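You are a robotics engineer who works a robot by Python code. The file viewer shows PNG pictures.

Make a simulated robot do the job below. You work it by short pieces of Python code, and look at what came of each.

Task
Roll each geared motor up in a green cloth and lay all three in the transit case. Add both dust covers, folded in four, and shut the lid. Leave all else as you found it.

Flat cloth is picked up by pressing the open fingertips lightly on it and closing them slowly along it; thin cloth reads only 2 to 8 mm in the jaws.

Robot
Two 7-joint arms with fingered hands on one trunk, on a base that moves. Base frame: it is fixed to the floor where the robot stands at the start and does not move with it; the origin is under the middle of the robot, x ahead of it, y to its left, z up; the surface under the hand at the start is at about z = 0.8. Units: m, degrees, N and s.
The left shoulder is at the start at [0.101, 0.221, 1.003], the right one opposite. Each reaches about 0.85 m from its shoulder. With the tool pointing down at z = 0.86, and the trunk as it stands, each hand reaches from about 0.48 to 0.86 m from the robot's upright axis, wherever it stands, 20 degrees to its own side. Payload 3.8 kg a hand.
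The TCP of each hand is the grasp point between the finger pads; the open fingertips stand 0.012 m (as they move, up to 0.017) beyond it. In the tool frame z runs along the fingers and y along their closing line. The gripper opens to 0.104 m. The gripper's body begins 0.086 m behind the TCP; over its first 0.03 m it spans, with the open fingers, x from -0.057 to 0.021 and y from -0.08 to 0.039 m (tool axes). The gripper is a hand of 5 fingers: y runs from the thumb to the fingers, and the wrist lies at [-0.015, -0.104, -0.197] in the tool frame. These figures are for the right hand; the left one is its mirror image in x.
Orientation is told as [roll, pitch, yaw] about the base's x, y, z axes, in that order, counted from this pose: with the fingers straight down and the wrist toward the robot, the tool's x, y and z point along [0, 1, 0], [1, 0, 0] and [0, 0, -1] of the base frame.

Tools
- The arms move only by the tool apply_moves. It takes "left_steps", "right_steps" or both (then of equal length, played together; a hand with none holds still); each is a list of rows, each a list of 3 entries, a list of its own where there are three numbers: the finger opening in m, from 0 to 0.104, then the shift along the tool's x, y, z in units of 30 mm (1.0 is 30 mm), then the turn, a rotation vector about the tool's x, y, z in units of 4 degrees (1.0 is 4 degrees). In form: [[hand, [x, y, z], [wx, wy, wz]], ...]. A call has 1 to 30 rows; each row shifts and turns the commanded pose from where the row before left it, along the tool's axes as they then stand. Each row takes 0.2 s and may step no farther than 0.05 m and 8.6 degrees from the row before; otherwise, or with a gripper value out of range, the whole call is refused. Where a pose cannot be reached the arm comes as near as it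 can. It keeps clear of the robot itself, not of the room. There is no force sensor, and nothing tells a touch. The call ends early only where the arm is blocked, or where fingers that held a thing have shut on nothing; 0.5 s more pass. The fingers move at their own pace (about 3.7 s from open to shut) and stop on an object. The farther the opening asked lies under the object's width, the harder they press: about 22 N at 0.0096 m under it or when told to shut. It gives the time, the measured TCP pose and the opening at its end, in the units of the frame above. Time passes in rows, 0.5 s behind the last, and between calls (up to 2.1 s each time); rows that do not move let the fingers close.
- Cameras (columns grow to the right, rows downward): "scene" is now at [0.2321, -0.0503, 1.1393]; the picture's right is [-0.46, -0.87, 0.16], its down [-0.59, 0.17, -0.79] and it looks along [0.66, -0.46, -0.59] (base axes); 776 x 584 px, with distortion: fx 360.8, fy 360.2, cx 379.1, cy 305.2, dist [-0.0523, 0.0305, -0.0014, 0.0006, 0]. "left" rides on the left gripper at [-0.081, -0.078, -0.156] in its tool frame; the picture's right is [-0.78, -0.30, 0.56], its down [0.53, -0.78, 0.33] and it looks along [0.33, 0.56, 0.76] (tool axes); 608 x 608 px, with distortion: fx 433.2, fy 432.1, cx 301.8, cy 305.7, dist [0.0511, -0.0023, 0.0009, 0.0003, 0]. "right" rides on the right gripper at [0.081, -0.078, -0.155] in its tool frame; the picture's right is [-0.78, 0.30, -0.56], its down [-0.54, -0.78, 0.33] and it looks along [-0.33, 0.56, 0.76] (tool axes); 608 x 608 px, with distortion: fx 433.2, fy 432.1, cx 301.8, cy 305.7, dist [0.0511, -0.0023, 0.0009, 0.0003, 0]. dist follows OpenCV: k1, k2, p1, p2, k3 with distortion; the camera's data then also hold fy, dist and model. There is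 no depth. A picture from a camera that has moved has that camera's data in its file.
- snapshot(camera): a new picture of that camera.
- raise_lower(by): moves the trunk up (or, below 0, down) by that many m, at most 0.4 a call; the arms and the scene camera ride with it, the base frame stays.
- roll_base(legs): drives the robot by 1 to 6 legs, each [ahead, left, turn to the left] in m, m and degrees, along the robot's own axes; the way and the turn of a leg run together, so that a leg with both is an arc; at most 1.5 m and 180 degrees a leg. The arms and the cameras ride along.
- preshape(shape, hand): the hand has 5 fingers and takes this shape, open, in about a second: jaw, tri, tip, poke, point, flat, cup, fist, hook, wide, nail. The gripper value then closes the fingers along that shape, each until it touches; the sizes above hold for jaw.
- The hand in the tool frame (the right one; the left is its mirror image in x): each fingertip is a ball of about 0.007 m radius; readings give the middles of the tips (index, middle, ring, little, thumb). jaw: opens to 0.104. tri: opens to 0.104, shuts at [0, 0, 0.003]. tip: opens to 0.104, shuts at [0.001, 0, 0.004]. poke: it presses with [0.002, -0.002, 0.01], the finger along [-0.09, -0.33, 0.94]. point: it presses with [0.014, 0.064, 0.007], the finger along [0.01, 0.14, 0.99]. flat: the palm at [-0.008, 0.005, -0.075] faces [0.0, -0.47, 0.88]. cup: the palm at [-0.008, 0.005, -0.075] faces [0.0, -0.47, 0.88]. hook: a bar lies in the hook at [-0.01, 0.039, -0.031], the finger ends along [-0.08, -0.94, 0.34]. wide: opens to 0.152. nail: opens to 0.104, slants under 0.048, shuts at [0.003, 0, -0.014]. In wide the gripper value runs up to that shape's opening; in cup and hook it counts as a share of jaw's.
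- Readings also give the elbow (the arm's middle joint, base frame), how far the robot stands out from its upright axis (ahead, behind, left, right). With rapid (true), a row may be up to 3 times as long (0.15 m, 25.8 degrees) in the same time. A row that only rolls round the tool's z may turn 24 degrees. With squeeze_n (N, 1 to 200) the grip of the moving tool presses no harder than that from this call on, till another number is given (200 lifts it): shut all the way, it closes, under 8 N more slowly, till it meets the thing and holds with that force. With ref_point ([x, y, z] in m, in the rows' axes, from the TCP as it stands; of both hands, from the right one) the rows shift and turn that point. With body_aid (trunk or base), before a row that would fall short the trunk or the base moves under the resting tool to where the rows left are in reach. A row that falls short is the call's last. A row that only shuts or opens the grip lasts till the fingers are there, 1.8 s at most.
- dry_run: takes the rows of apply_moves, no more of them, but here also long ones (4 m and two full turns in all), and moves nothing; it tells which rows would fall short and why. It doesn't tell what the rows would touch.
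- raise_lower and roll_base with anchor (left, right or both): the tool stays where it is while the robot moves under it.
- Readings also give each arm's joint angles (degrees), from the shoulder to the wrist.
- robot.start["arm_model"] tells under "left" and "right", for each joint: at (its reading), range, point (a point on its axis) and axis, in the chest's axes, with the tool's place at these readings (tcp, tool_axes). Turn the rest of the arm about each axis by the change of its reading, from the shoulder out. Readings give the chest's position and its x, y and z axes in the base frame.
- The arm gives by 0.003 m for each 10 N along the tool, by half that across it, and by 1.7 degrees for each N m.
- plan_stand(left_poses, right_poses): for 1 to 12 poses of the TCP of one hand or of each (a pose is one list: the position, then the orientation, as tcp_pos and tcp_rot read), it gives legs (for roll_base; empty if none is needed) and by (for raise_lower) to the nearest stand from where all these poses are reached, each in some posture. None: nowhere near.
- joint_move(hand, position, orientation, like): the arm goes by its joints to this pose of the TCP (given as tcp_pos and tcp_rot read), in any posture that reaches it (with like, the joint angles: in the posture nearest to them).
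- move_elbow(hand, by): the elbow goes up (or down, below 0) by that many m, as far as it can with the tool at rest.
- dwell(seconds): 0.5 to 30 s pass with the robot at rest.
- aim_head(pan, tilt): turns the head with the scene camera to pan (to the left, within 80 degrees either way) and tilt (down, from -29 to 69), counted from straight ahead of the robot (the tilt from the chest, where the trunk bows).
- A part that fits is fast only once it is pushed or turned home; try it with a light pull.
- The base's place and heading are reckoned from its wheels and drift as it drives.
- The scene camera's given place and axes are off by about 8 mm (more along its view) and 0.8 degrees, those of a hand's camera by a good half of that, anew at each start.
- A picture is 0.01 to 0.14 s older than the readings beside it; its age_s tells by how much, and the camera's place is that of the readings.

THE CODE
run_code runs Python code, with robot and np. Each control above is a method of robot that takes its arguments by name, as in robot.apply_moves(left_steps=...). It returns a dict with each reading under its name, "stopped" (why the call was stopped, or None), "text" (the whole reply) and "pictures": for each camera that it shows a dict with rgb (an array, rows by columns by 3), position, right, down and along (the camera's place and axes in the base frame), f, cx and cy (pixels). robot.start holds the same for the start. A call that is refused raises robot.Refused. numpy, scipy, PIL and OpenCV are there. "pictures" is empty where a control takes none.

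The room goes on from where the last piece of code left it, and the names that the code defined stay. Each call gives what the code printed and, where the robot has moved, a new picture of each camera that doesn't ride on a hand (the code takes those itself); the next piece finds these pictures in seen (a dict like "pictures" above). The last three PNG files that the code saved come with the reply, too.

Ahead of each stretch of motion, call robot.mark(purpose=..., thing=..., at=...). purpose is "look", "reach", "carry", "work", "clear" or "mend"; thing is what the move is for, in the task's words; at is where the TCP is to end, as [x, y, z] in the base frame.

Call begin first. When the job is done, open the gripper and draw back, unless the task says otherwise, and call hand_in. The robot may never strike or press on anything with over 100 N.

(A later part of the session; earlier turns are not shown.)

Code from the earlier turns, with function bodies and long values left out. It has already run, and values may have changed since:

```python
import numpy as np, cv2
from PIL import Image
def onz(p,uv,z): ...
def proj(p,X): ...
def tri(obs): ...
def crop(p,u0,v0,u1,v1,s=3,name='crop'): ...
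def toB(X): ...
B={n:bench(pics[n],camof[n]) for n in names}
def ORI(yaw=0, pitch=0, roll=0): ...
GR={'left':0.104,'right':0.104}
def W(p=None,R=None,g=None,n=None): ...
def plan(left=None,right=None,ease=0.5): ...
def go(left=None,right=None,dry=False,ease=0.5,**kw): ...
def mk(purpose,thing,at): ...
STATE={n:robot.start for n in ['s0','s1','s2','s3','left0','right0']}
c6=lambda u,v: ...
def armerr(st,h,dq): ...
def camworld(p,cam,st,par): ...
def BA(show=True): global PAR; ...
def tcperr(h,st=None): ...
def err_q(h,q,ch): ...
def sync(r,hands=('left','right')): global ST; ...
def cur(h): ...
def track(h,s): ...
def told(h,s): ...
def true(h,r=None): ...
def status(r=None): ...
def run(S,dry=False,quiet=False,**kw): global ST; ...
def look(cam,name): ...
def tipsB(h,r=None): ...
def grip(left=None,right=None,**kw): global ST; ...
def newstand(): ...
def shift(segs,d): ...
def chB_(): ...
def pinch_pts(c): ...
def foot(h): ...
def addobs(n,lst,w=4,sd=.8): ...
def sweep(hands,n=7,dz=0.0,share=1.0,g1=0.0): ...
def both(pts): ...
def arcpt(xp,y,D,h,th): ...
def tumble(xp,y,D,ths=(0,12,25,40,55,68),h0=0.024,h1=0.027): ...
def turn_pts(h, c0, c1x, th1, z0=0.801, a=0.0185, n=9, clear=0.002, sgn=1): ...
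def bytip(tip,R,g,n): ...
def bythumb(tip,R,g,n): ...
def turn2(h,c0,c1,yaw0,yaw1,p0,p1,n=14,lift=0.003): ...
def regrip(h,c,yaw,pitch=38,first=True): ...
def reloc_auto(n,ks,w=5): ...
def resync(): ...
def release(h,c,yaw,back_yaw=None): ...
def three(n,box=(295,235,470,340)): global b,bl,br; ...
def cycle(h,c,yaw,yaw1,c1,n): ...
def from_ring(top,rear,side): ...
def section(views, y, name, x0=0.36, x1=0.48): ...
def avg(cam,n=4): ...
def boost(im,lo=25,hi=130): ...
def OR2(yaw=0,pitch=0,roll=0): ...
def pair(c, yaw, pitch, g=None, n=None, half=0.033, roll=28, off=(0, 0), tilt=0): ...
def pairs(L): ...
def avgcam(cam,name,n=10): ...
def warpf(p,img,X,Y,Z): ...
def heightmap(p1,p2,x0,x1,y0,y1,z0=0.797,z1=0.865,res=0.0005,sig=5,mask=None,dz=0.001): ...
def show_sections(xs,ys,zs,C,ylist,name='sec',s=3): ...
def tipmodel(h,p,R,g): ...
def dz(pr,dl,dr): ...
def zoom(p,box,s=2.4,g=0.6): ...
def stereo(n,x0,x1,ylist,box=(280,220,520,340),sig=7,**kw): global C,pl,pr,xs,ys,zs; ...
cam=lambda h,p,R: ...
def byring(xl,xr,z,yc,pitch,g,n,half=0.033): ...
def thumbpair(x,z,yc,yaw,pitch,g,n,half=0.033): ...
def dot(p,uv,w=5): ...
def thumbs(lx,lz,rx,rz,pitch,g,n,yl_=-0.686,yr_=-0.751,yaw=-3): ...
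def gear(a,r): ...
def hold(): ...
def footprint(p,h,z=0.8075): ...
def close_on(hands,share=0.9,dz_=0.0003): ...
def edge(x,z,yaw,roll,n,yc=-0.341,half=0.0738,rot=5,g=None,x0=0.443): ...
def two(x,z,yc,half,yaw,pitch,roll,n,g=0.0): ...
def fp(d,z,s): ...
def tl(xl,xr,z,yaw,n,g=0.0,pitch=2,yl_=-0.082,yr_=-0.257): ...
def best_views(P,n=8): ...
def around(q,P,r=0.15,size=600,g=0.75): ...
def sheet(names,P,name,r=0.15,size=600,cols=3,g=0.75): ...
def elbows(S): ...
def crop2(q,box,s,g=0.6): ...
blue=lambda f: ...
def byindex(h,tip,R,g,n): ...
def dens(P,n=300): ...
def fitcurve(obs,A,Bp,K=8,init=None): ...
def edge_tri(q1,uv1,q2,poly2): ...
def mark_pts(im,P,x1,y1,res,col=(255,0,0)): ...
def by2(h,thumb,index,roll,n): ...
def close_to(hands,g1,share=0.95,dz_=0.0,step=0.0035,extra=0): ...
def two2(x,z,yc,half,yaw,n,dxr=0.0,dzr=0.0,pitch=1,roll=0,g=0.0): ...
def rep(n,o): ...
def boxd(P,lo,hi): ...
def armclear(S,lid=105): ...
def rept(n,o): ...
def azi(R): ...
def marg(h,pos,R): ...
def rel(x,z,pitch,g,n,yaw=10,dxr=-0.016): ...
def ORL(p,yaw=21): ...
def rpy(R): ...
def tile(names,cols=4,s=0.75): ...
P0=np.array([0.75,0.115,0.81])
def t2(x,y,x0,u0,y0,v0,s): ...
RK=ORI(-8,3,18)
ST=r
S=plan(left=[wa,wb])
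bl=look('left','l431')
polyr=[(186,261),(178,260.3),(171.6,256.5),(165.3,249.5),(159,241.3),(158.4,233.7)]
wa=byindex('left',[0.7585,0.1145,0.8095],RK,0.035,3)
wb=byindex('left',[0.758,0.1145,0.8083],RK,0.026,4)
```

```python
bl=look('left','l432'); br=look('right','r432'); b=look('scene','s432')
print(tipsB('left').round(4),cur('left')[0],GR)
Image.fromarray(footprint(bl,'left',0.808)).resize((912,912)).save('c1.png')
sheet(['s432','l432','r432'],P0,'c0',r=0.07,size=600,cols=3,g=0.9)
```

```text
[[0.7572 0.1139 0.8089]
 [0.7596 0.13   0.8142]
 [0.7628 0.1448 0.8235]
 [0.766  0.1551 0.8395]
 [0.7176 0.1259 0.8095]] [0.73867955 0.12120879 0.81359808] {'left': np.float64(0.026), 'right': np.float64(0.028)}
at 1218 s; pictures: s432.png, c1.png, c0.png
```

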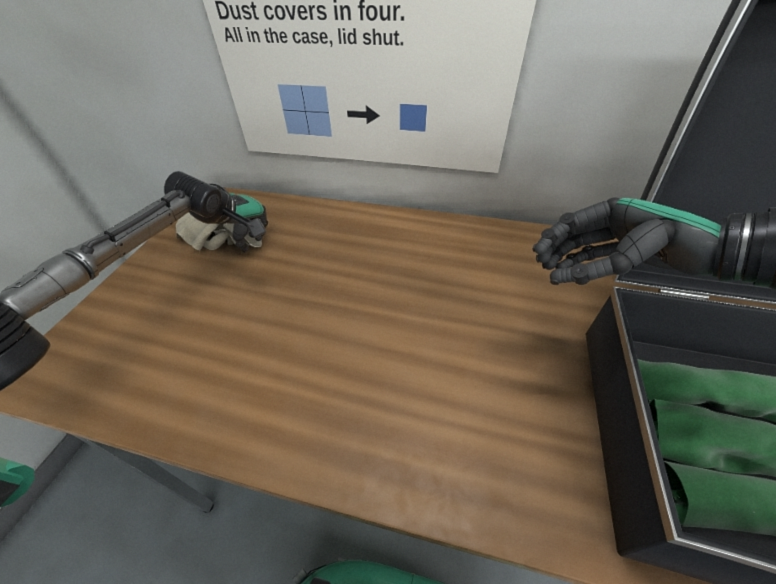

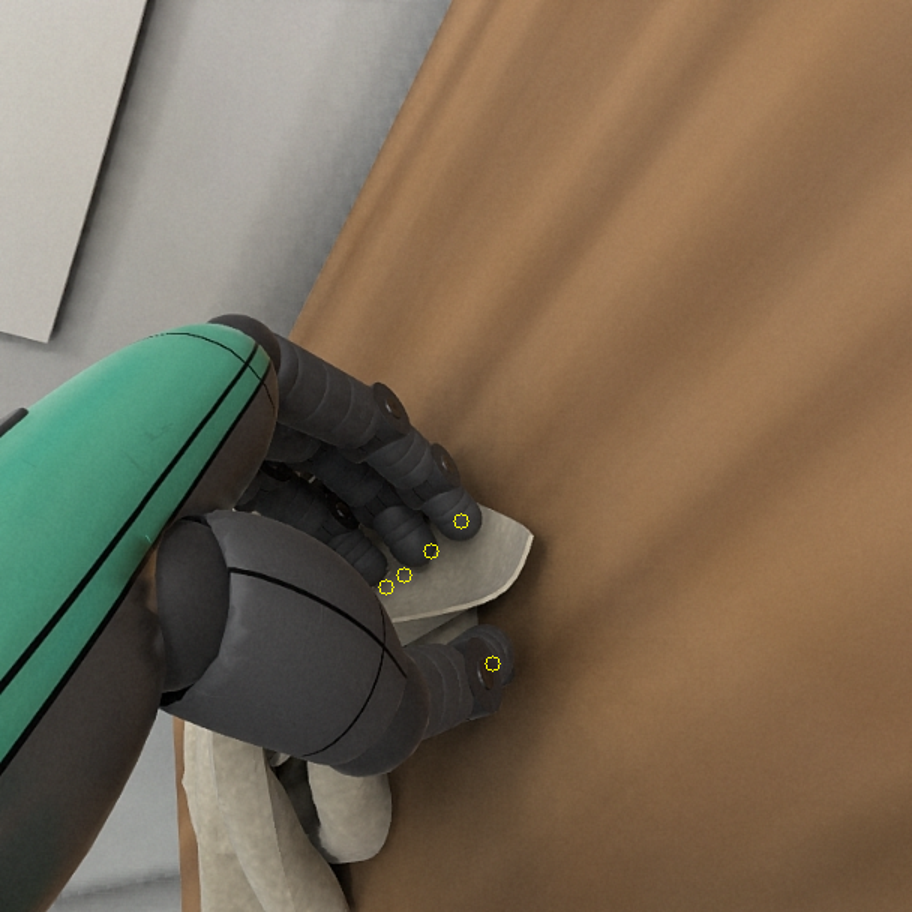

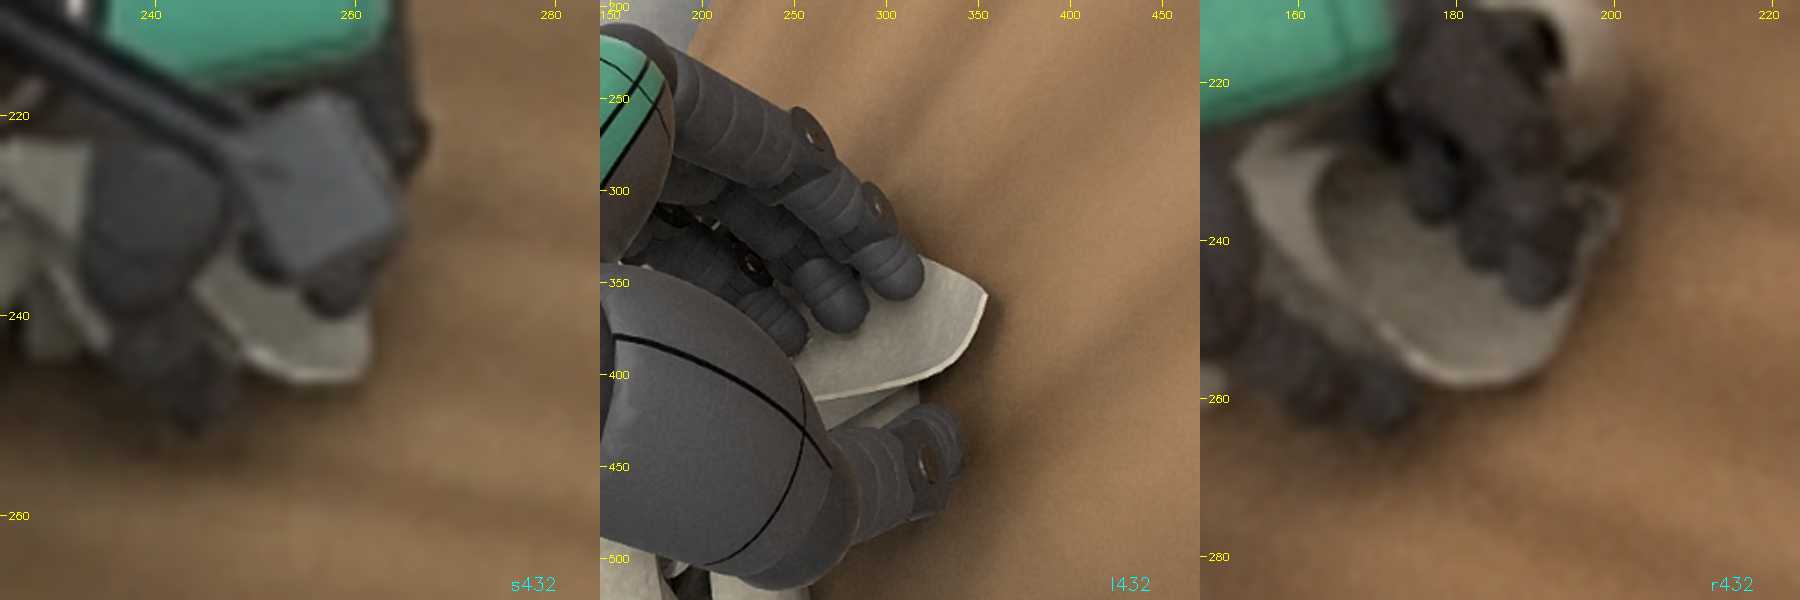

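```python
p,R=cur('left'); g0=0.026
d=R[:,1].copy(); d[2]=0; d/=np.linalg.norm(d)
seq=[]
n=6
for i in range(1,n+1):
    g=g0+(0.006-g0)*i/n
    seq.append((p+d*(-0.25)*(g0-g)/2+np.array([0,-0.0015,-0.0005])*min(1,i/3),R,g))
seq+=[(seq[-1][0],R,g) for g in (0.002,0.0,0.0)]
mk('reach','beige dust cover',seq[-1][0])
try: run({'left':seq})
except RuntimeError as e: print(e)
bl=look('left','l433'); br=look('right','r433'); b=look('scene','s433')
print(tipsB('left').round(4),ST['left_fingertips'])
Image.fromarray(bl['rgb']).resize((912,912)).save('c1.png')
sheet(['s433','l433','r433'],P0,'c0',r=0.07,size=600,cols=3,g=0.9)
```

```text
left B [0.7365 0.1197 0.8141] lag [ 0.3 -0.4  1.1] ang 0.0 w 0.0036 q [ 59  53 -52  64  51 -44  -2] elb [0.29 0.1  1.04]
right B [ 0.5492 -0.4202  1.0196] lag [-0.8 -0.3 -0.2] ang 0.5 w 0.0287 q [ 109   69 -111  113  147  -26    6] elb [ 0.26 -0.83  1.17]
t 1220.3 stopped None
[[0.7459 0.1128 0.8095]
 [0.7447 0.1298 0.8148]
 [0.7441 0.1455 0.8229]
 [0.7463 0.1554 0.8382]
 [0.7357 0.1192 0.8144]] [[-0.0067, 0.0101, 0.0033], [0.0108, 0.0065, 0.0031], [0.028, 0.0038, -0.0001], [0.0423, 0.0052, -0.0115], [-0.0005, -0.0007, -0.0005]]
at 1220 s; pictures: scene, s433.png, c1.png, c0.png
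```

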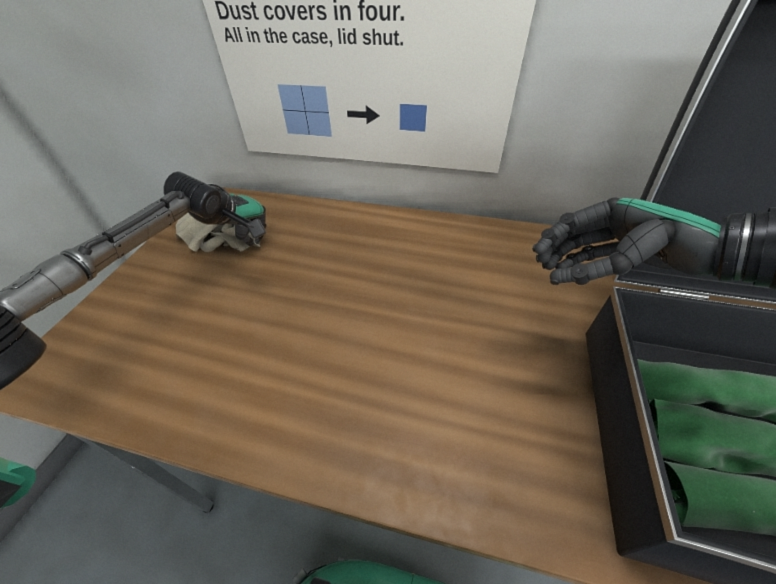

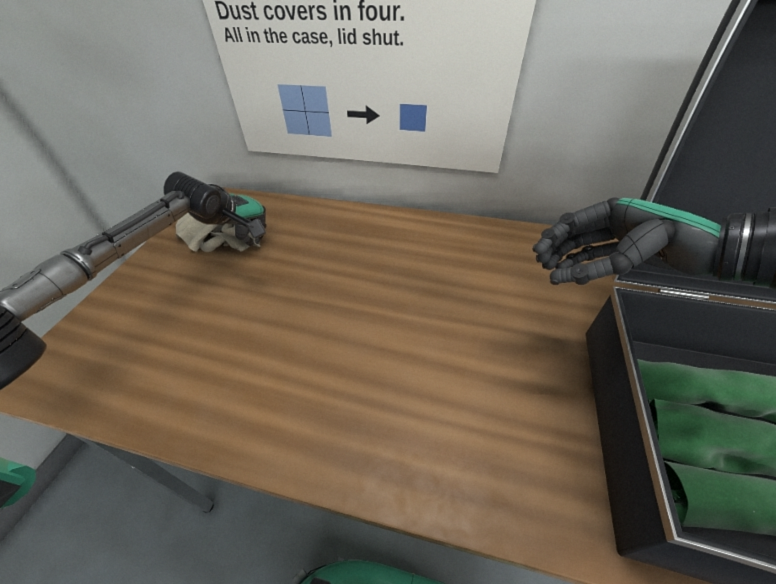

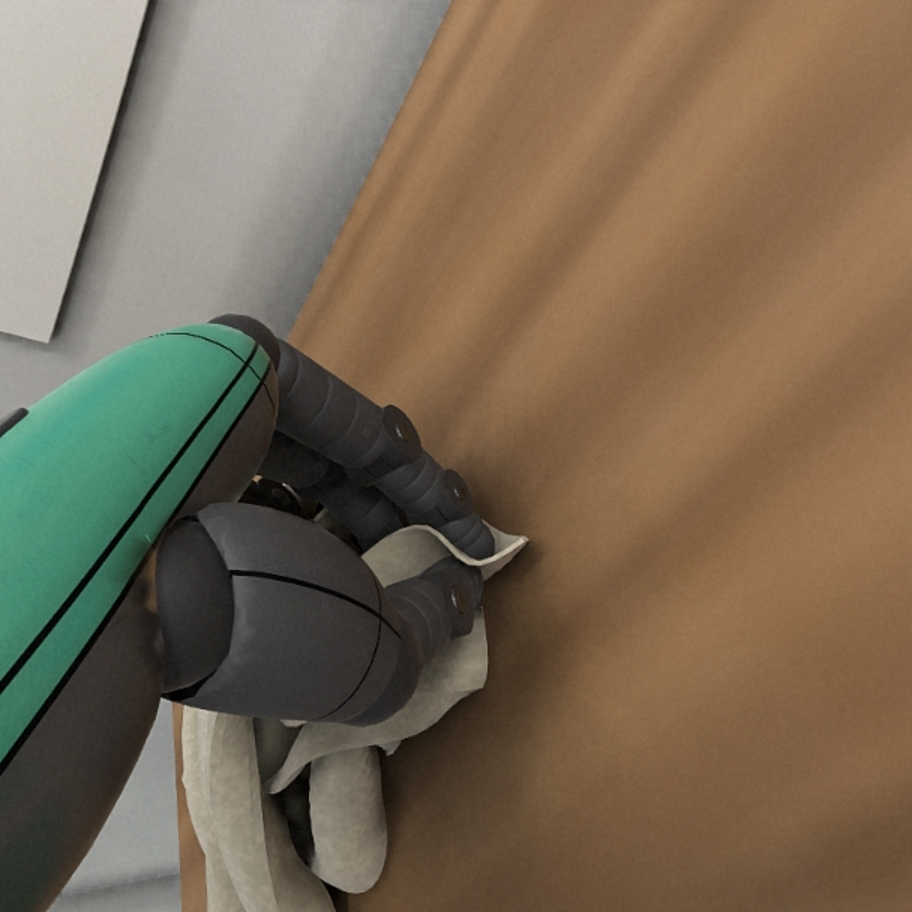

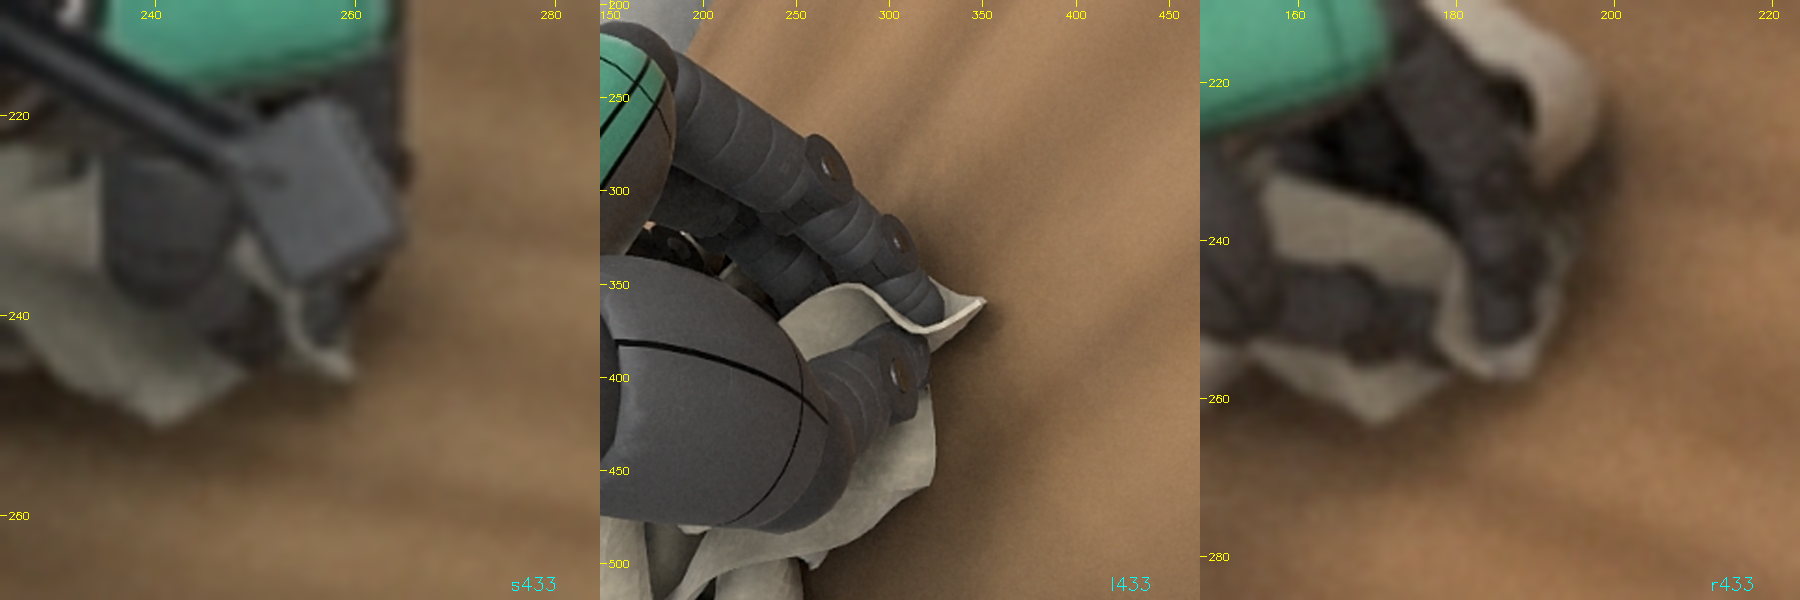

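```python
S=plan(left=[W([0.736,0.118,0.84],ORI(-8,3,16),0.0,4),W([0.72,0.10,0.93],ORI(-10,4,6),0.0,5),W([0.685,0.06,1.03],ORI(-13,5,-4),0.0,5)])
print(run(S,dry=True))
mk('carry','beige dust cover',[0.685,0.06,1.03])
try: run(S)
except RuntimeError as e: print(e)
bl=look('left','l434'); br=look('right','r434'); b=look('scene','s434')
Image.fromarray(np.hstack([bl['rgb'],br['rgb']])).save('c1.png'); crop(b,140,60,380,290,4,'c0');
```

```text
14 rows: every row is in reach
True
left B [0.6857 0.0605 1.0295] lag [ 0.6  0.5 -0.5] ang 0.4 w 0.002 q [ 69  64 -39  81  80 -70  -3] elb [0.26 0.13 1.1 ]
right B [ 0.5497 -0.4197  1.0194] lag [-0.3  0.2 -0.4] ang 0.5 w 0.0287 q [ 109   69 -111  113  147  -26    5] elb [ 0.26 -0.83  1.17]
t 1223.7 stopped None
at 1224 s; pictures: scene, s434.png, c1.png, c0.png
```

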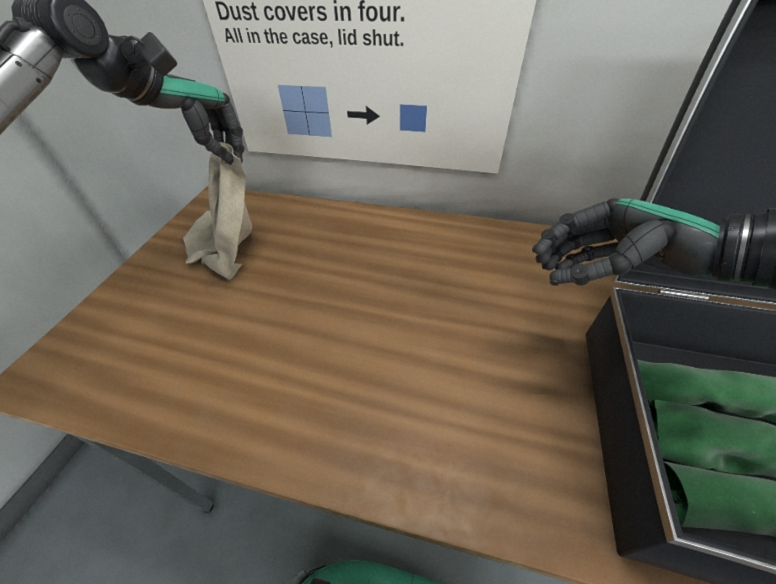

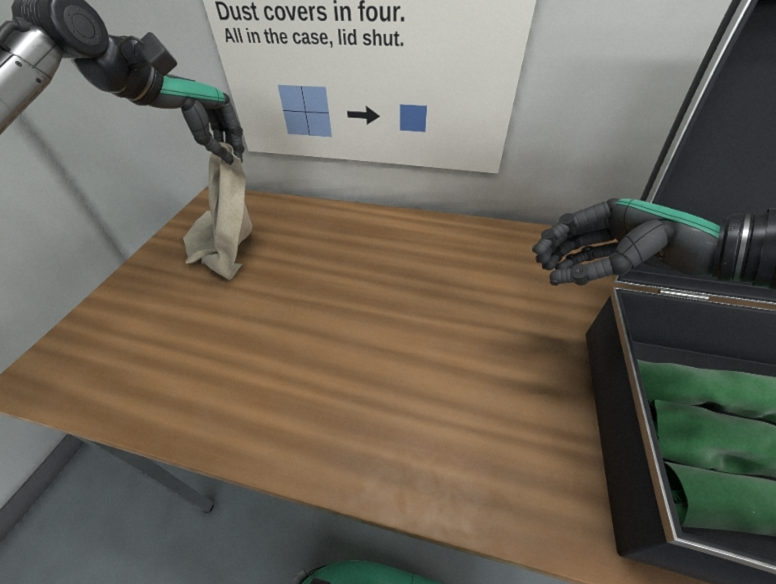

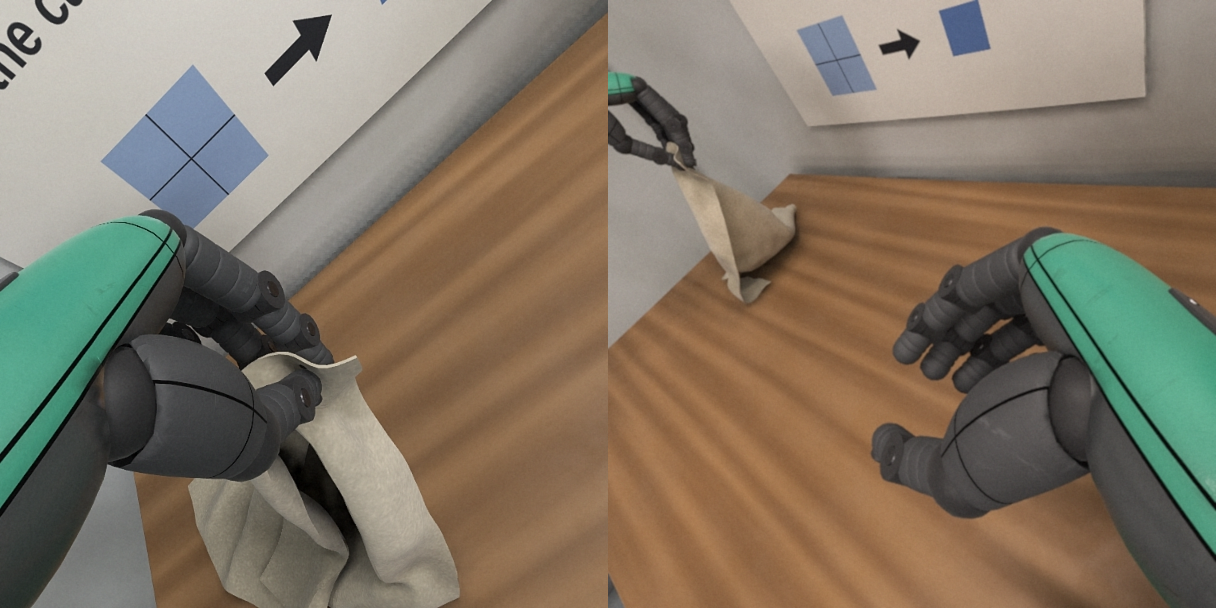

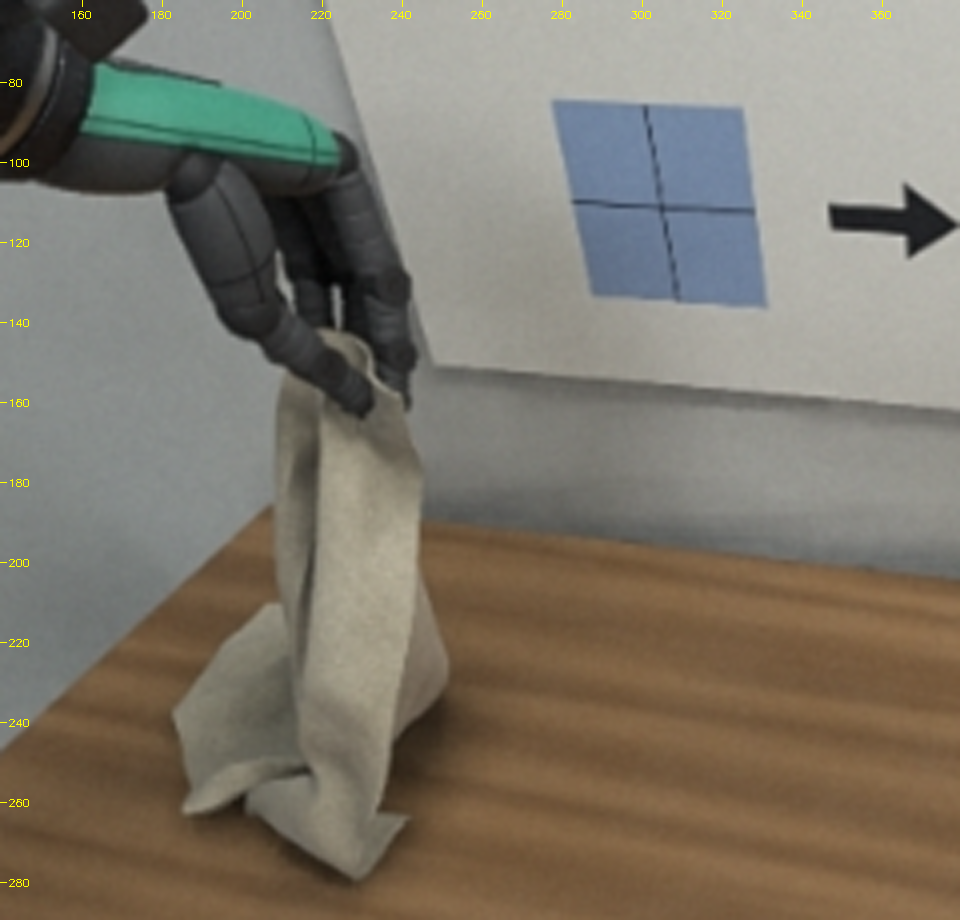

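```python
S=plan(left=[W([0.635,-0.02,1.17],ORI(-16,7,-3),0.0,6),W([0.585,-0.12,1.275],ORI(-20,10,0),0.0,6),W([0.555,-0.19,1.31],ORI(-22,12,0),0.0,6)])
print(run(S,dry=True)); elbows(S)
mk('carry','beige dust cover',[0.555,-0.19,1.31])
try: run(S)
except RuntimeError as e: print(e)
ST=robot.dwell(seconds=1.5)
bl=look('left','l435'); br=look('right','r435'); b=look('scene','s435')
Image.fromarray(np.hstack([bl['rgb'],br['rgb']])).save('c1.png'); crop(b,200,0,520,420,3,'c0');
```

```text
18 rows: every row is in reach
True
left elbow zmin 1.11 end [0.34 0.07 1.23] margin 15.0 j 5 qend [112.  44. -47. 100.  81. -99.  31.]
left B [ 0.5557 -0.1895  1.3099] lag [ 0.8  0.8 -0.4] ang 0.3 w 0.002 q [ 108   41  -40   99   78 -104   30] elb [0.35 0.06 1.22]
right B [ 0.5496 -0.4199  1.0195] lag [-0.4 -0.  -0.3] ang 0.5 w 0.0287 q [ 109   69 -111  113  147  -26    6] elb [ 0.26 -0.83  1.17]
t 1228.6 stopped None
at 1232 s; pictures: scene, s435.png, c1.png, c0.png
```

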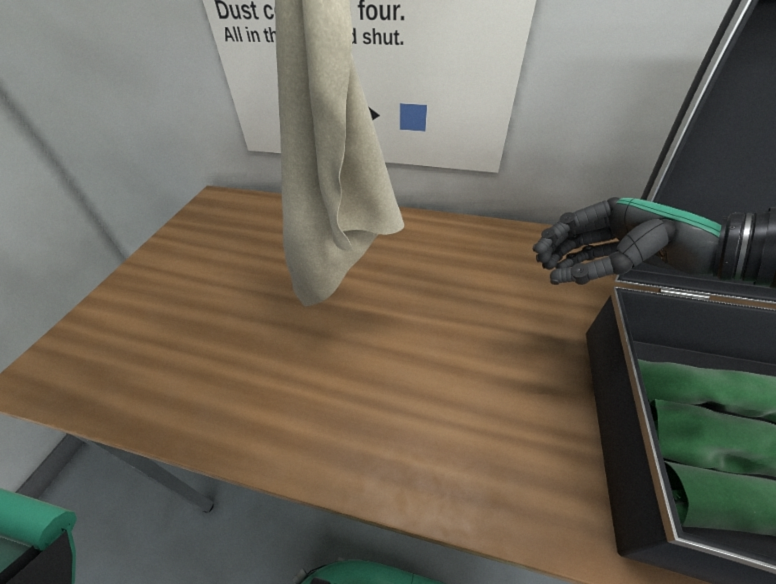

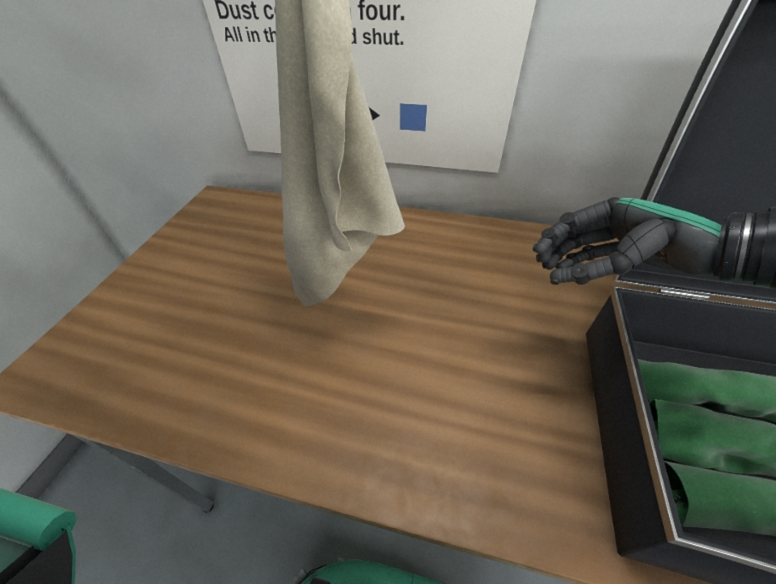

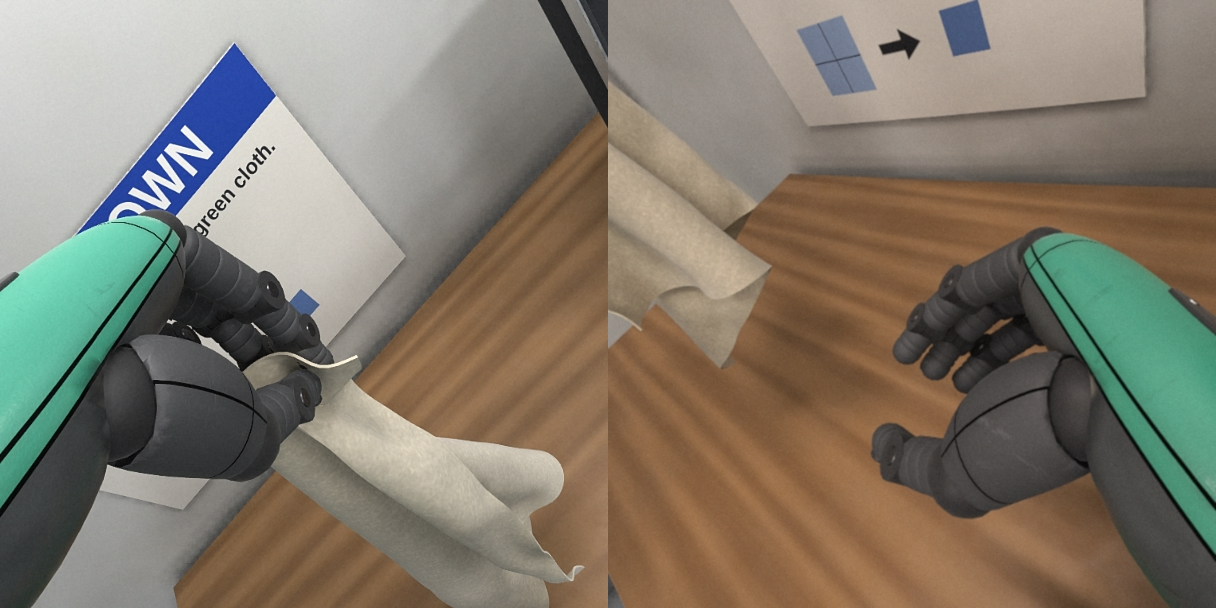

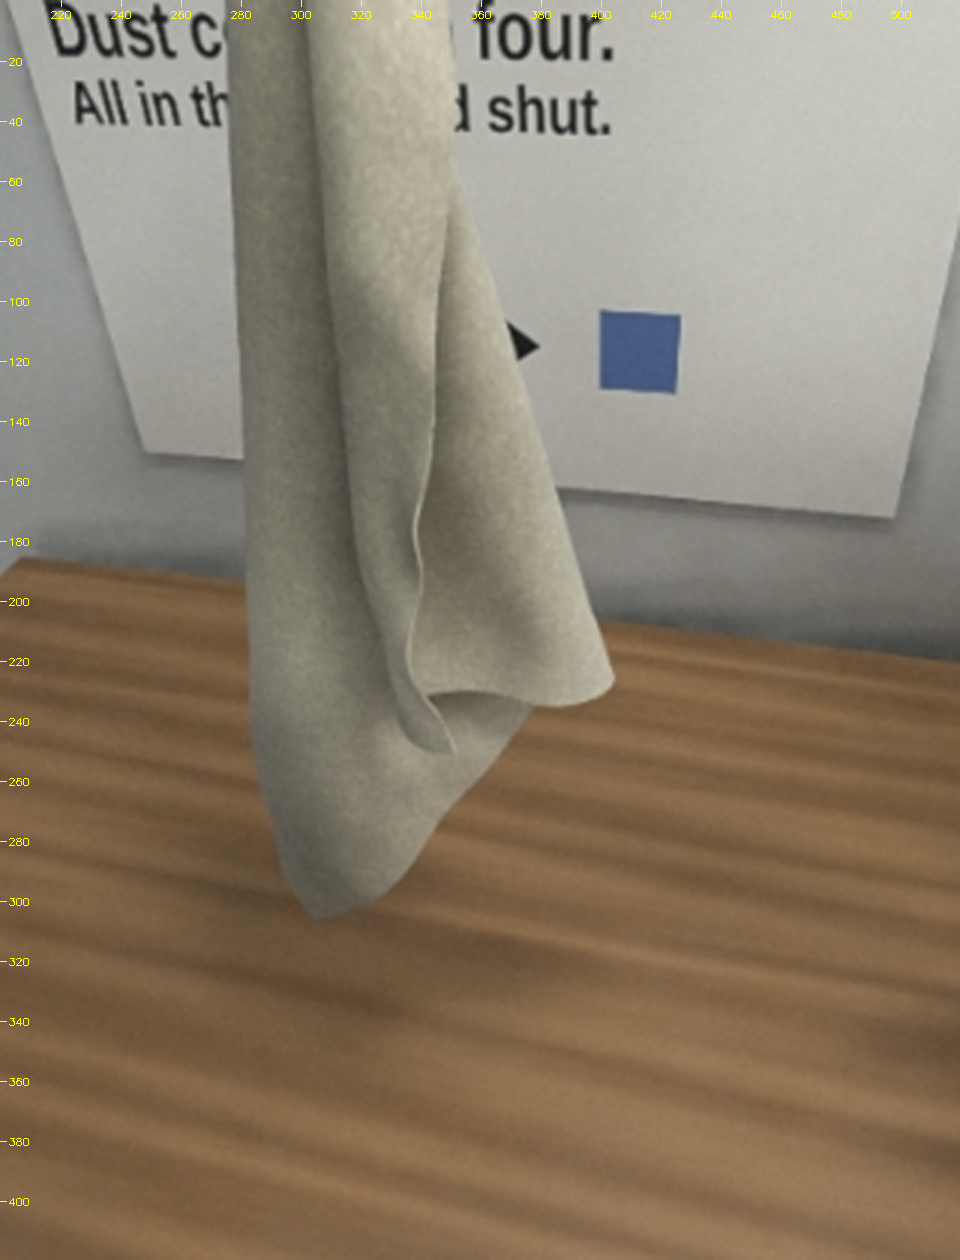

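```python
c1=crop(B['l435'],470,470,608,608,5,None); c2=crop(B['r435'],0,230,138,368,5,None); c3=crop(B['s435'],290,150,428,288,5,None)
Image.fromarray(np.hstack([c1,c2,c3])).save('c0.png')
print(tri([(B['l435'],np.array([583,566.])),(B['s435'],np.array([351,250.])),(B['r435'],np.array([33,329.]))]))
print(tri([(B['l435'],np.array([583,566.])),(B['s435'],np.array([351,250.]))]))
print(tri([(B['r435'],np.array([116,367.])),(B['s435'],np.array([306,305.]))]))
print(tri([(B['r435'],np.array([163,268.])),(B['s435'],np.array([404,226.]))]))
print(B['s435']['position'],B['r435']['position'],B['l435']['position'])
```

```text
(array([ 0.5082, -0.2006,  1.0283]), [array([ 1.2, -2.5]), array([-1.8,  0.3]), array([ 0.2, -0.6])])
(array([ 0.5085, -0.2005,  1.0282]), [array([ 0.7, -2.8]), array([-1.7,  0.2])])
(array([ 0.5221, -0.1173,  0.9036]), [array([0.5, 1.8]), array([-0.4, -1.3])])
(array([ 0.5917, -0.2449,  1.011 ]), [array([0.6, 2. ]), array([-0.2, -1.2])])
[ 0.21520499 -0.32148941  1.28476426] [ 0.50885228 -0.53274516  1.16871247] [ 0.43433746 -0.22315834  1.43992595]
at 1232 s; pictures: none, as the robot has not moved
```

View c0.png

```text
The path c0.png is not an absolute path, it should start with `/`. Maybe you meant /c0.png?
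```

```python
import os; print(os.getcwd())
Image.fromarray(np.hstack([c1,c2,c3])).save('c2.png')
```

```text
/workdir/runs/start0
at 1232 s; pictures: none, as the robot has not moved
```

View /workdir/runs/start0/c2.png

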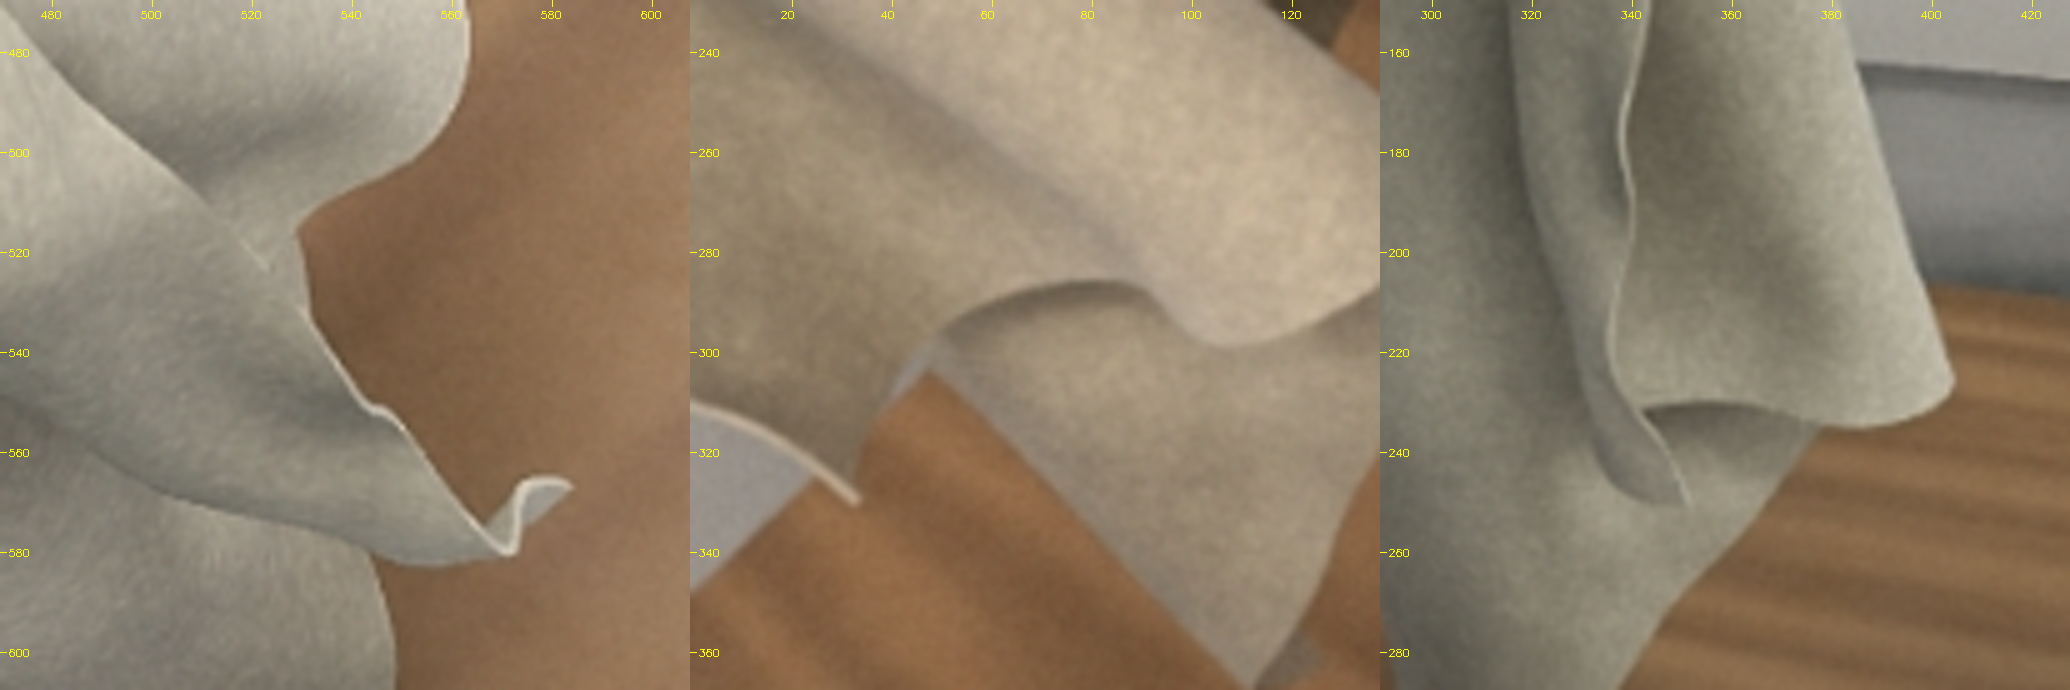

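```python
polyS=[(343,150),(338,177),(340,195),(336,218),(340,229),(347,240),(351,250)]
for uv in [(543,550),(557,563),(572,579),(574,570),(584,566)]: print('V',edge_tri(B['l435'],np.array(uv,float),B['s435'],polyS))
for uv in [(0,310),(12,314),(24,322),(33,329)]: print('Vr',edge_tri(B['r435'],np.array(uv,float),B['s435'],polyS))
polyB=[(351,250),(343,250),(336,246),(332,238),(331,233)]; polyB2=[(331,236),(342,231),(355,230),(375,233),(392,234),(404,226)]
for uv in [(34,318),(38,311),(43,301),(50,296)]: print('B',edge_tri(B['r435'],np.array(uv,float),B['s435'],polyB))
for uv in [(62,289),(80,286),(92,289),(100,297),(110,299),(125,295)]: print('B2',edge_tri(B['r435'],np.array(uv,float),B['s435'],polyB2))
ch=chB_()
for x in (0.56,0.60):
  print('L',x,[[marg('left',[x,-0.19,1.30],ORI(y_,p_,0)) for p_ in (12,22)] for y_ in (-10,5,20)])
  print('R',x,[marg('right',[x-0.03,-0.21,1.04],ORI(y_,0,62)) for y_ in (-40,-30,-20,-10,0)])
```

```text
V (array([ 0.517 , -0.1915,  1.0828]), np.float64(0.0))
V (array([ 0.5132, -0.1895,  1.0554]), np.float64(0.0))
V (array([ 0.4994, -0.1924,  1.0763]), np.float64(5.1))
V (array([ 0.4988, -0.1967,  1.0876]), np.float64(0.1))
V (array([ 0.4937, -0.2037,  1.1053]), np.float64(0.0))
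Vr (array([ 0.5057, -0.1975,  1.0508]), np.float64(0.3))
Vr (array([ 0.508 , -0.1986,  1.0444]), np.float64(0.4))
Vr (array([ 0.5081, -0.2016,  1.0362]), np.float64(0.0))
Vr (array([ 0.5079, -0.2029,  1.0292]), np.float64(0.4))
B (array([ 0.5141, -0.1832,  1.026 ]), np.float64(0.0))
B (array([ 0.5197, -0.178 ,  1.0256]), np.float64(0.0))
B (array([ 0.5276, -0.1728,  1.0264]), np.float64(0.0))
B (array([ 0.5337, -0.1697,  1.0243]), np.float64(0.0))
B2 (array([ 0.5428, -0.1744,  1.0237]), np.float64(0.0))
B2 (array([ 0.5544, -0.1646,  1.0115]), np.float64(0.0))
B2 (array([ 0.5528, -0.2091,  1.0228]), np.float64(0.0))
B2 (array([ 0.5492, -0.2317,  1.0249]), np.float64(0.0))
B2 (array([ 0.5523, -0.238 ,  1.0228]), np.float64(3.0))
B2 (array([ 0.5616, -0.2357,  1.0156]), np.float64(2.8))
L 0.56 [[24.0, 27.0], [18.0, 21.0], [12.0, 13.0]]
R 0.56 [16.0, 7.0, -1, -1, 1.0]
L 0.6 [[24.0, 32.0], [21.0, 24.0], [15.0, 16.0]]
R 0.6 [14.0, 3.0, -1, -1, 1.0]
at 1232 s; pictures: none, as the robot has not moved
```

```python
print([j['range'] if isinstance(j,dict) else j for j in robot.start['arm_model']['right']['joints']] if 'joints' in robot.start['arm_model']['right'] else robot.start['arm_model']['right'])
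for x,yaw in [(0.515,-25),(0.525,-12),(0.54,0),(0.55,10)]:
    R=ORI(yaw,0,62); P=np.array([x,-0.2,1.045]); hz=R[:,2].copy(); hz[2]=0; hz/=np.linalg.norm(hz)
    S=plan(right=[W(P-0.07*hz,R,0.024,8),W(P,R,0.024,6)])
    print(x,yaw); run(S,dry=True); elbows(S)
```

```text
{'at': [35.83, 105.46, 25.67, 132.66, 103.86, -84.16, 47.9], 'range': [[-66.0, 170.0], [-23.0, 147.0], [-147.0, 147.0], [2.0, 144.0], [-164.0, 164.0], [-115.0, 115.0], [-172.0, 172.0]], 'point': [[0.0396, -0.152, 0.0002], [0.0396, -0.2211, 0.0002], [0.0259, -0.3055, 0.0191], [0.0084, -0.4991, 0.0889], [0.0634, -0.4403, 0.1625], [0.1667, -0.2757, 0.2719], [0.2122, -0.2761, 0.2409]], 'axis': [[0.0, -1.0, 0.0], [-0.8106, 0.0, -0.5856], [-0.1561, -0.9638, 0.2161], [-0.8598, 0.2403, 0.4505], [0.4633, 0.738, 0.4906], [0.4143, -0.6697, 0.6163], [0.8265, -0.0068, -0.563]], 'slides': [False, False, False, False, False, False, False], 'tcp': [0.3291, -0.2622, 0.1186], 'tool_axes': [[0.0051, 1.0, -0.0046], [0.947, -0.0034, 0.3212], [0.3212, -0.006, -0.947]]}
0.515 -25
14 rows: right hand would fall short: row 4, 5, 6, 7, 8 (row 4: joint 3, 5 at its end (1 is at the shoulder); short by 0.026 m and 6.0 degrees; another posture of the arm reaches the last pose; with body_aid the robot looks for a place from which the rows are in reach)
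right elbow zmin 1.18 end [ 0.36 -0.6   1.32] margin 1.0 j 2 qend [ 137.   11. -124.  139.  163.   70.   22.]
0.525 -12
14 rows: right hand would fall short: row 6, 7, 8 (row 6: joint 3, 5 at its end (1 is at the shoulder); short by 0.012 m and 3.0 degrees; another posture of the arm reaches the last pose; with body_aid the robot looks for a place from which the rows are in reach)
right elbow zmin 1.18 end [ 0.23 -0.44  1.4 ] margin 1.0 j 0 qend [ 169.  -22. -146.  128.  163.   42.   85.]
0.54 0
14 rows: every row is in reach
right elbow zmin 1.17 end [ 0.32 -0.57  1.37] margin 1.0 j 2 qend [ 150.    5. -143.  121.  163.   32.   54.]
0.55 10
14 rows: every row is in reach
right elbow zmin 1.17 end [ 0.36 -0.63  1.32] margin 10.0 j 2 qend [ 138.   18. -137.  114.  147.   19.   50.]
at 1232 s; pictures: scene
```

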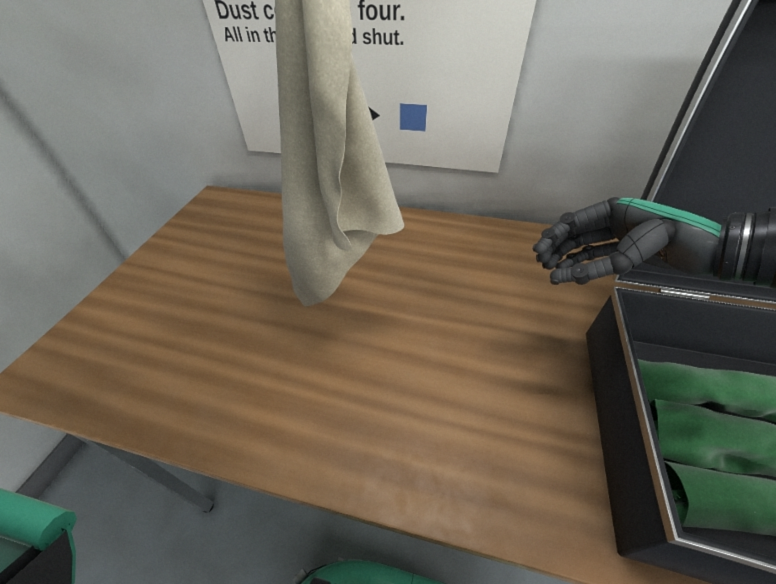

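```python
for k in ['r372','r375','r377','r378','r379','r380','r394','r398','r410','r411','r412','r414','r421','r422']:
    st=STATE[k]; print(k,np.round(st['right_joint angles']).astype(int),toB(st['right_elbow']).round(2),' L',np.round(st['left_joint angles']).astype(int))
```

```text
r372 [ 55  53 -49 111 106 -46  31] [ 0.28 -0.78  1.04]  L [  96   36  -25   83  111 -102  -25]
r375 [ 39  40 -55 143  10 -60 117] [ 0.26 -0.73  0.96]  L [  97   37  -27   83  112 -101  -25]
r377 [ 40  30 -61 136   3 -62 116] [ 0.28 -0.68  0.93]  L [  97   36  -27   83  112 -101  -25]
r378 [  98   38  -58  121   70 -108   67] [ 0.37 -0.72  1.17]  L [  83   67  -38  126   79 -100   46]
r379 [ 84  29 -72  80  49 -70  46] [ 0.39 -0.68  1.1 ]  L [ 72  45 -54  84  53 -69  27]
r380 [ 59  52 -85 123  -2 -63  82] [ 0.29 -0.77  1.03]  L [ 30  76 -53 125   5 -38  73]
r394 [ 73  60 -71 113 111 -31  34] [ 0.29 -0.8   1.09]  L [ 100   34  -30   75  111 -102  -31]
r398 [ 74  27 -74  83 117 -36  19] [ 0.38 -0.67  1.05]  L [ 100   28  -27   65  120 -108  -53]
r410 [131  48 -90 121  86 -86  71] [ 0.31 -0.76  1.27]  L [  81   68  -35  125   80 -101   43]
r411 [ 105   31 -103   82   66  -56   57] [ 0.39 -0.69  1.18]  L [ 70  46 -52  85  52 -69  26]
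r412 [  88   47 -115  120    0  -62  102] [ 0.34 -0.76  1.1 ]  L [ 30  74 -50 119   7 -34  69]
r414 [ 86  12 -98  63 112 -46 -47] [ 0.41 -0.6   1.09]  L [ 45  97 -48 116  99 -33   6]
r421 [ 132   48 -106  112  100  -56   24] [ 0.31 -0.76  1.27]  L [ 45  97 -48 116  99 -33   6]
r422 [ 142  119 -107   94   96  -87  -42] [ 0.05 -0.83  1.07]  L [ 45  97 -48 116  99 -33   6]
at 1232 s; pictures: none, as the robot has not moved
```

```python
mk('reach','beige dust cover',[0.55,-0.42,1.02])
r=robot.move_elbow(hand='right',by=-0.12); sync(r); status(); print(r['stopped'])
for x,yaw in [(0.515,-25),(0.525,-12),(0.54,0)]:
    R=ORI(yaw,0,62); P=np.array([x,-0.2,1.045]); hz=R[:,2].copy(); hz[2]=0; hz/=np.linalg.norm(hz)
    S=plan(right=[W(P-0.07*hz,R,0.024,8),W(P,R,0.024,6)])
    print(x,yaw); run(S,dry=True); elbows(S); armclear(S)
```

```text
left B [ 0.5554 -0.1895  1.3103] lag [0. 0. 0.] ang 0.0 w 0.002 q [ 108   41  -40   99   77 -104   30] elb [0.35 0.06 1.22]
right B [ 0.5504 -0.4218  1.0213] lag [0. 0. 0.] ang 0.0 w 0.0287 q [ 47  62 -39 113 109 -44  30] elb [ 0.24 -0.81  1.05]
t 1234.1 stopped None
None
0.515 -25
14 rows: every row is in reach
right elbow zmin 0.95 end [ 0.34 -0.6   0.95] margin 1.0 j 3 qend [ 51.  13. -63. 128.  -4. -86. 123.]
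right axis to case (np.float64(0.047), 9, 11) lid (np.float64(0.225), 0, 23) table (np.float64(0.152), 9, 11)
0.525 -12
14 rows: every row is in reach
right elbow zmin 0.97 end [ 0.34 -0.64  0.97] margin 7.0 j 3 qend [ 54.  21. -59. 127.  13. -70. 115.]
right axis to case (np.float64(0.064), 13, 11) lid (np.float64(0.218), 0, 23) table (np.float64(0.169), 13, 11)
0.54 0
14 rows: every row is in reach
right elbow zmin 0.99 end [ 0.35 -0.67  0.99] margin 17.0 j 3 qend [ 58.  26. -57. 121.  31. -56. 103.]
right axis to case (np.float64(0.085), 13, 11) lid (np.float64(0.21), 0, 23) table (np.float64(0.19), 13, 11)
at 1234 s; pictures: scene
```

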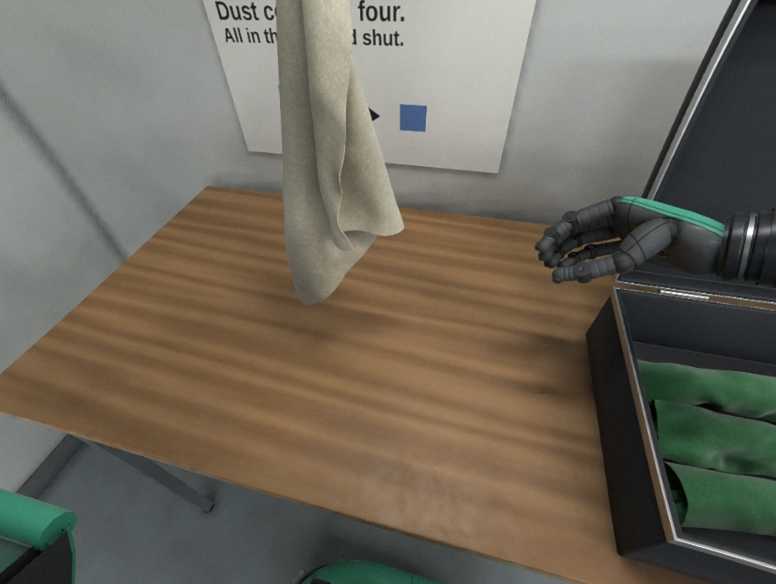

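```python
S=plan(left=[W([0.56,-0.21,1.322],ORI(4,16,0),0.0,12)],right=[W([0.527,-0.305,1.065],ORI(1,0,62),0.024,12)])
print(run(S,dry=True)); elbows(S); armclear(S)
mk('reach','beige dust cover',[0.527,-0.305,1.065])
run(S); ST=robot.dwell(seconds=1.5)
bl=look('left','l436'); br=look('right','r436'); b=look('scene','s436')
Image.fromarray(np.hstack([bl['rgb'],br['rgb']])).save('c1.png'); crop(b,280,100,560,330,4,'c0');
```

```text
12 rows: every row is in reach
True
left elbow zmin 1.22 end [0.34 0.04 1.28] margin 8.0 j 5 qend [ 124.   39.  -62.  101.   70. -107.   57.]
right elbow zmin 1.03 end [ 0.29 -0.77  1.03] margin 12.0 j 3 qend [ 55.  49. -48. 132.  49. -48.  97.]
left axis to case (np.float64(0.535), 0, 0) lid (np.float64(0.549), 11, 23) table (np.float64(0.387), 0, 3)
right axis to case (np.float64(0.127), 11, 11) lid (np.float64(0.207), 0, 23) table (np.float64(0.227), 11, 11)
left B [ 0.5602 -0.21    1.3216] lag [ 0.1 -0.1 -0.4] ang 0.3 w 0.002 q [ 126   40  -64  101   72 -106   57] elb [0.33 0.05 1.28]
right B [ 0.5284 -0.3043  1.0647] lag [ 1.3  0.7 -0.4] ang 0.4 w 0.0241 q [ 55  48 -48 131  50 -48  96] elb [ 0.29 -0.77  1.02]
t 1236.9 stopped None
at 1239 s; pictures: scene, s436.png, c1.png, c0.png
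```

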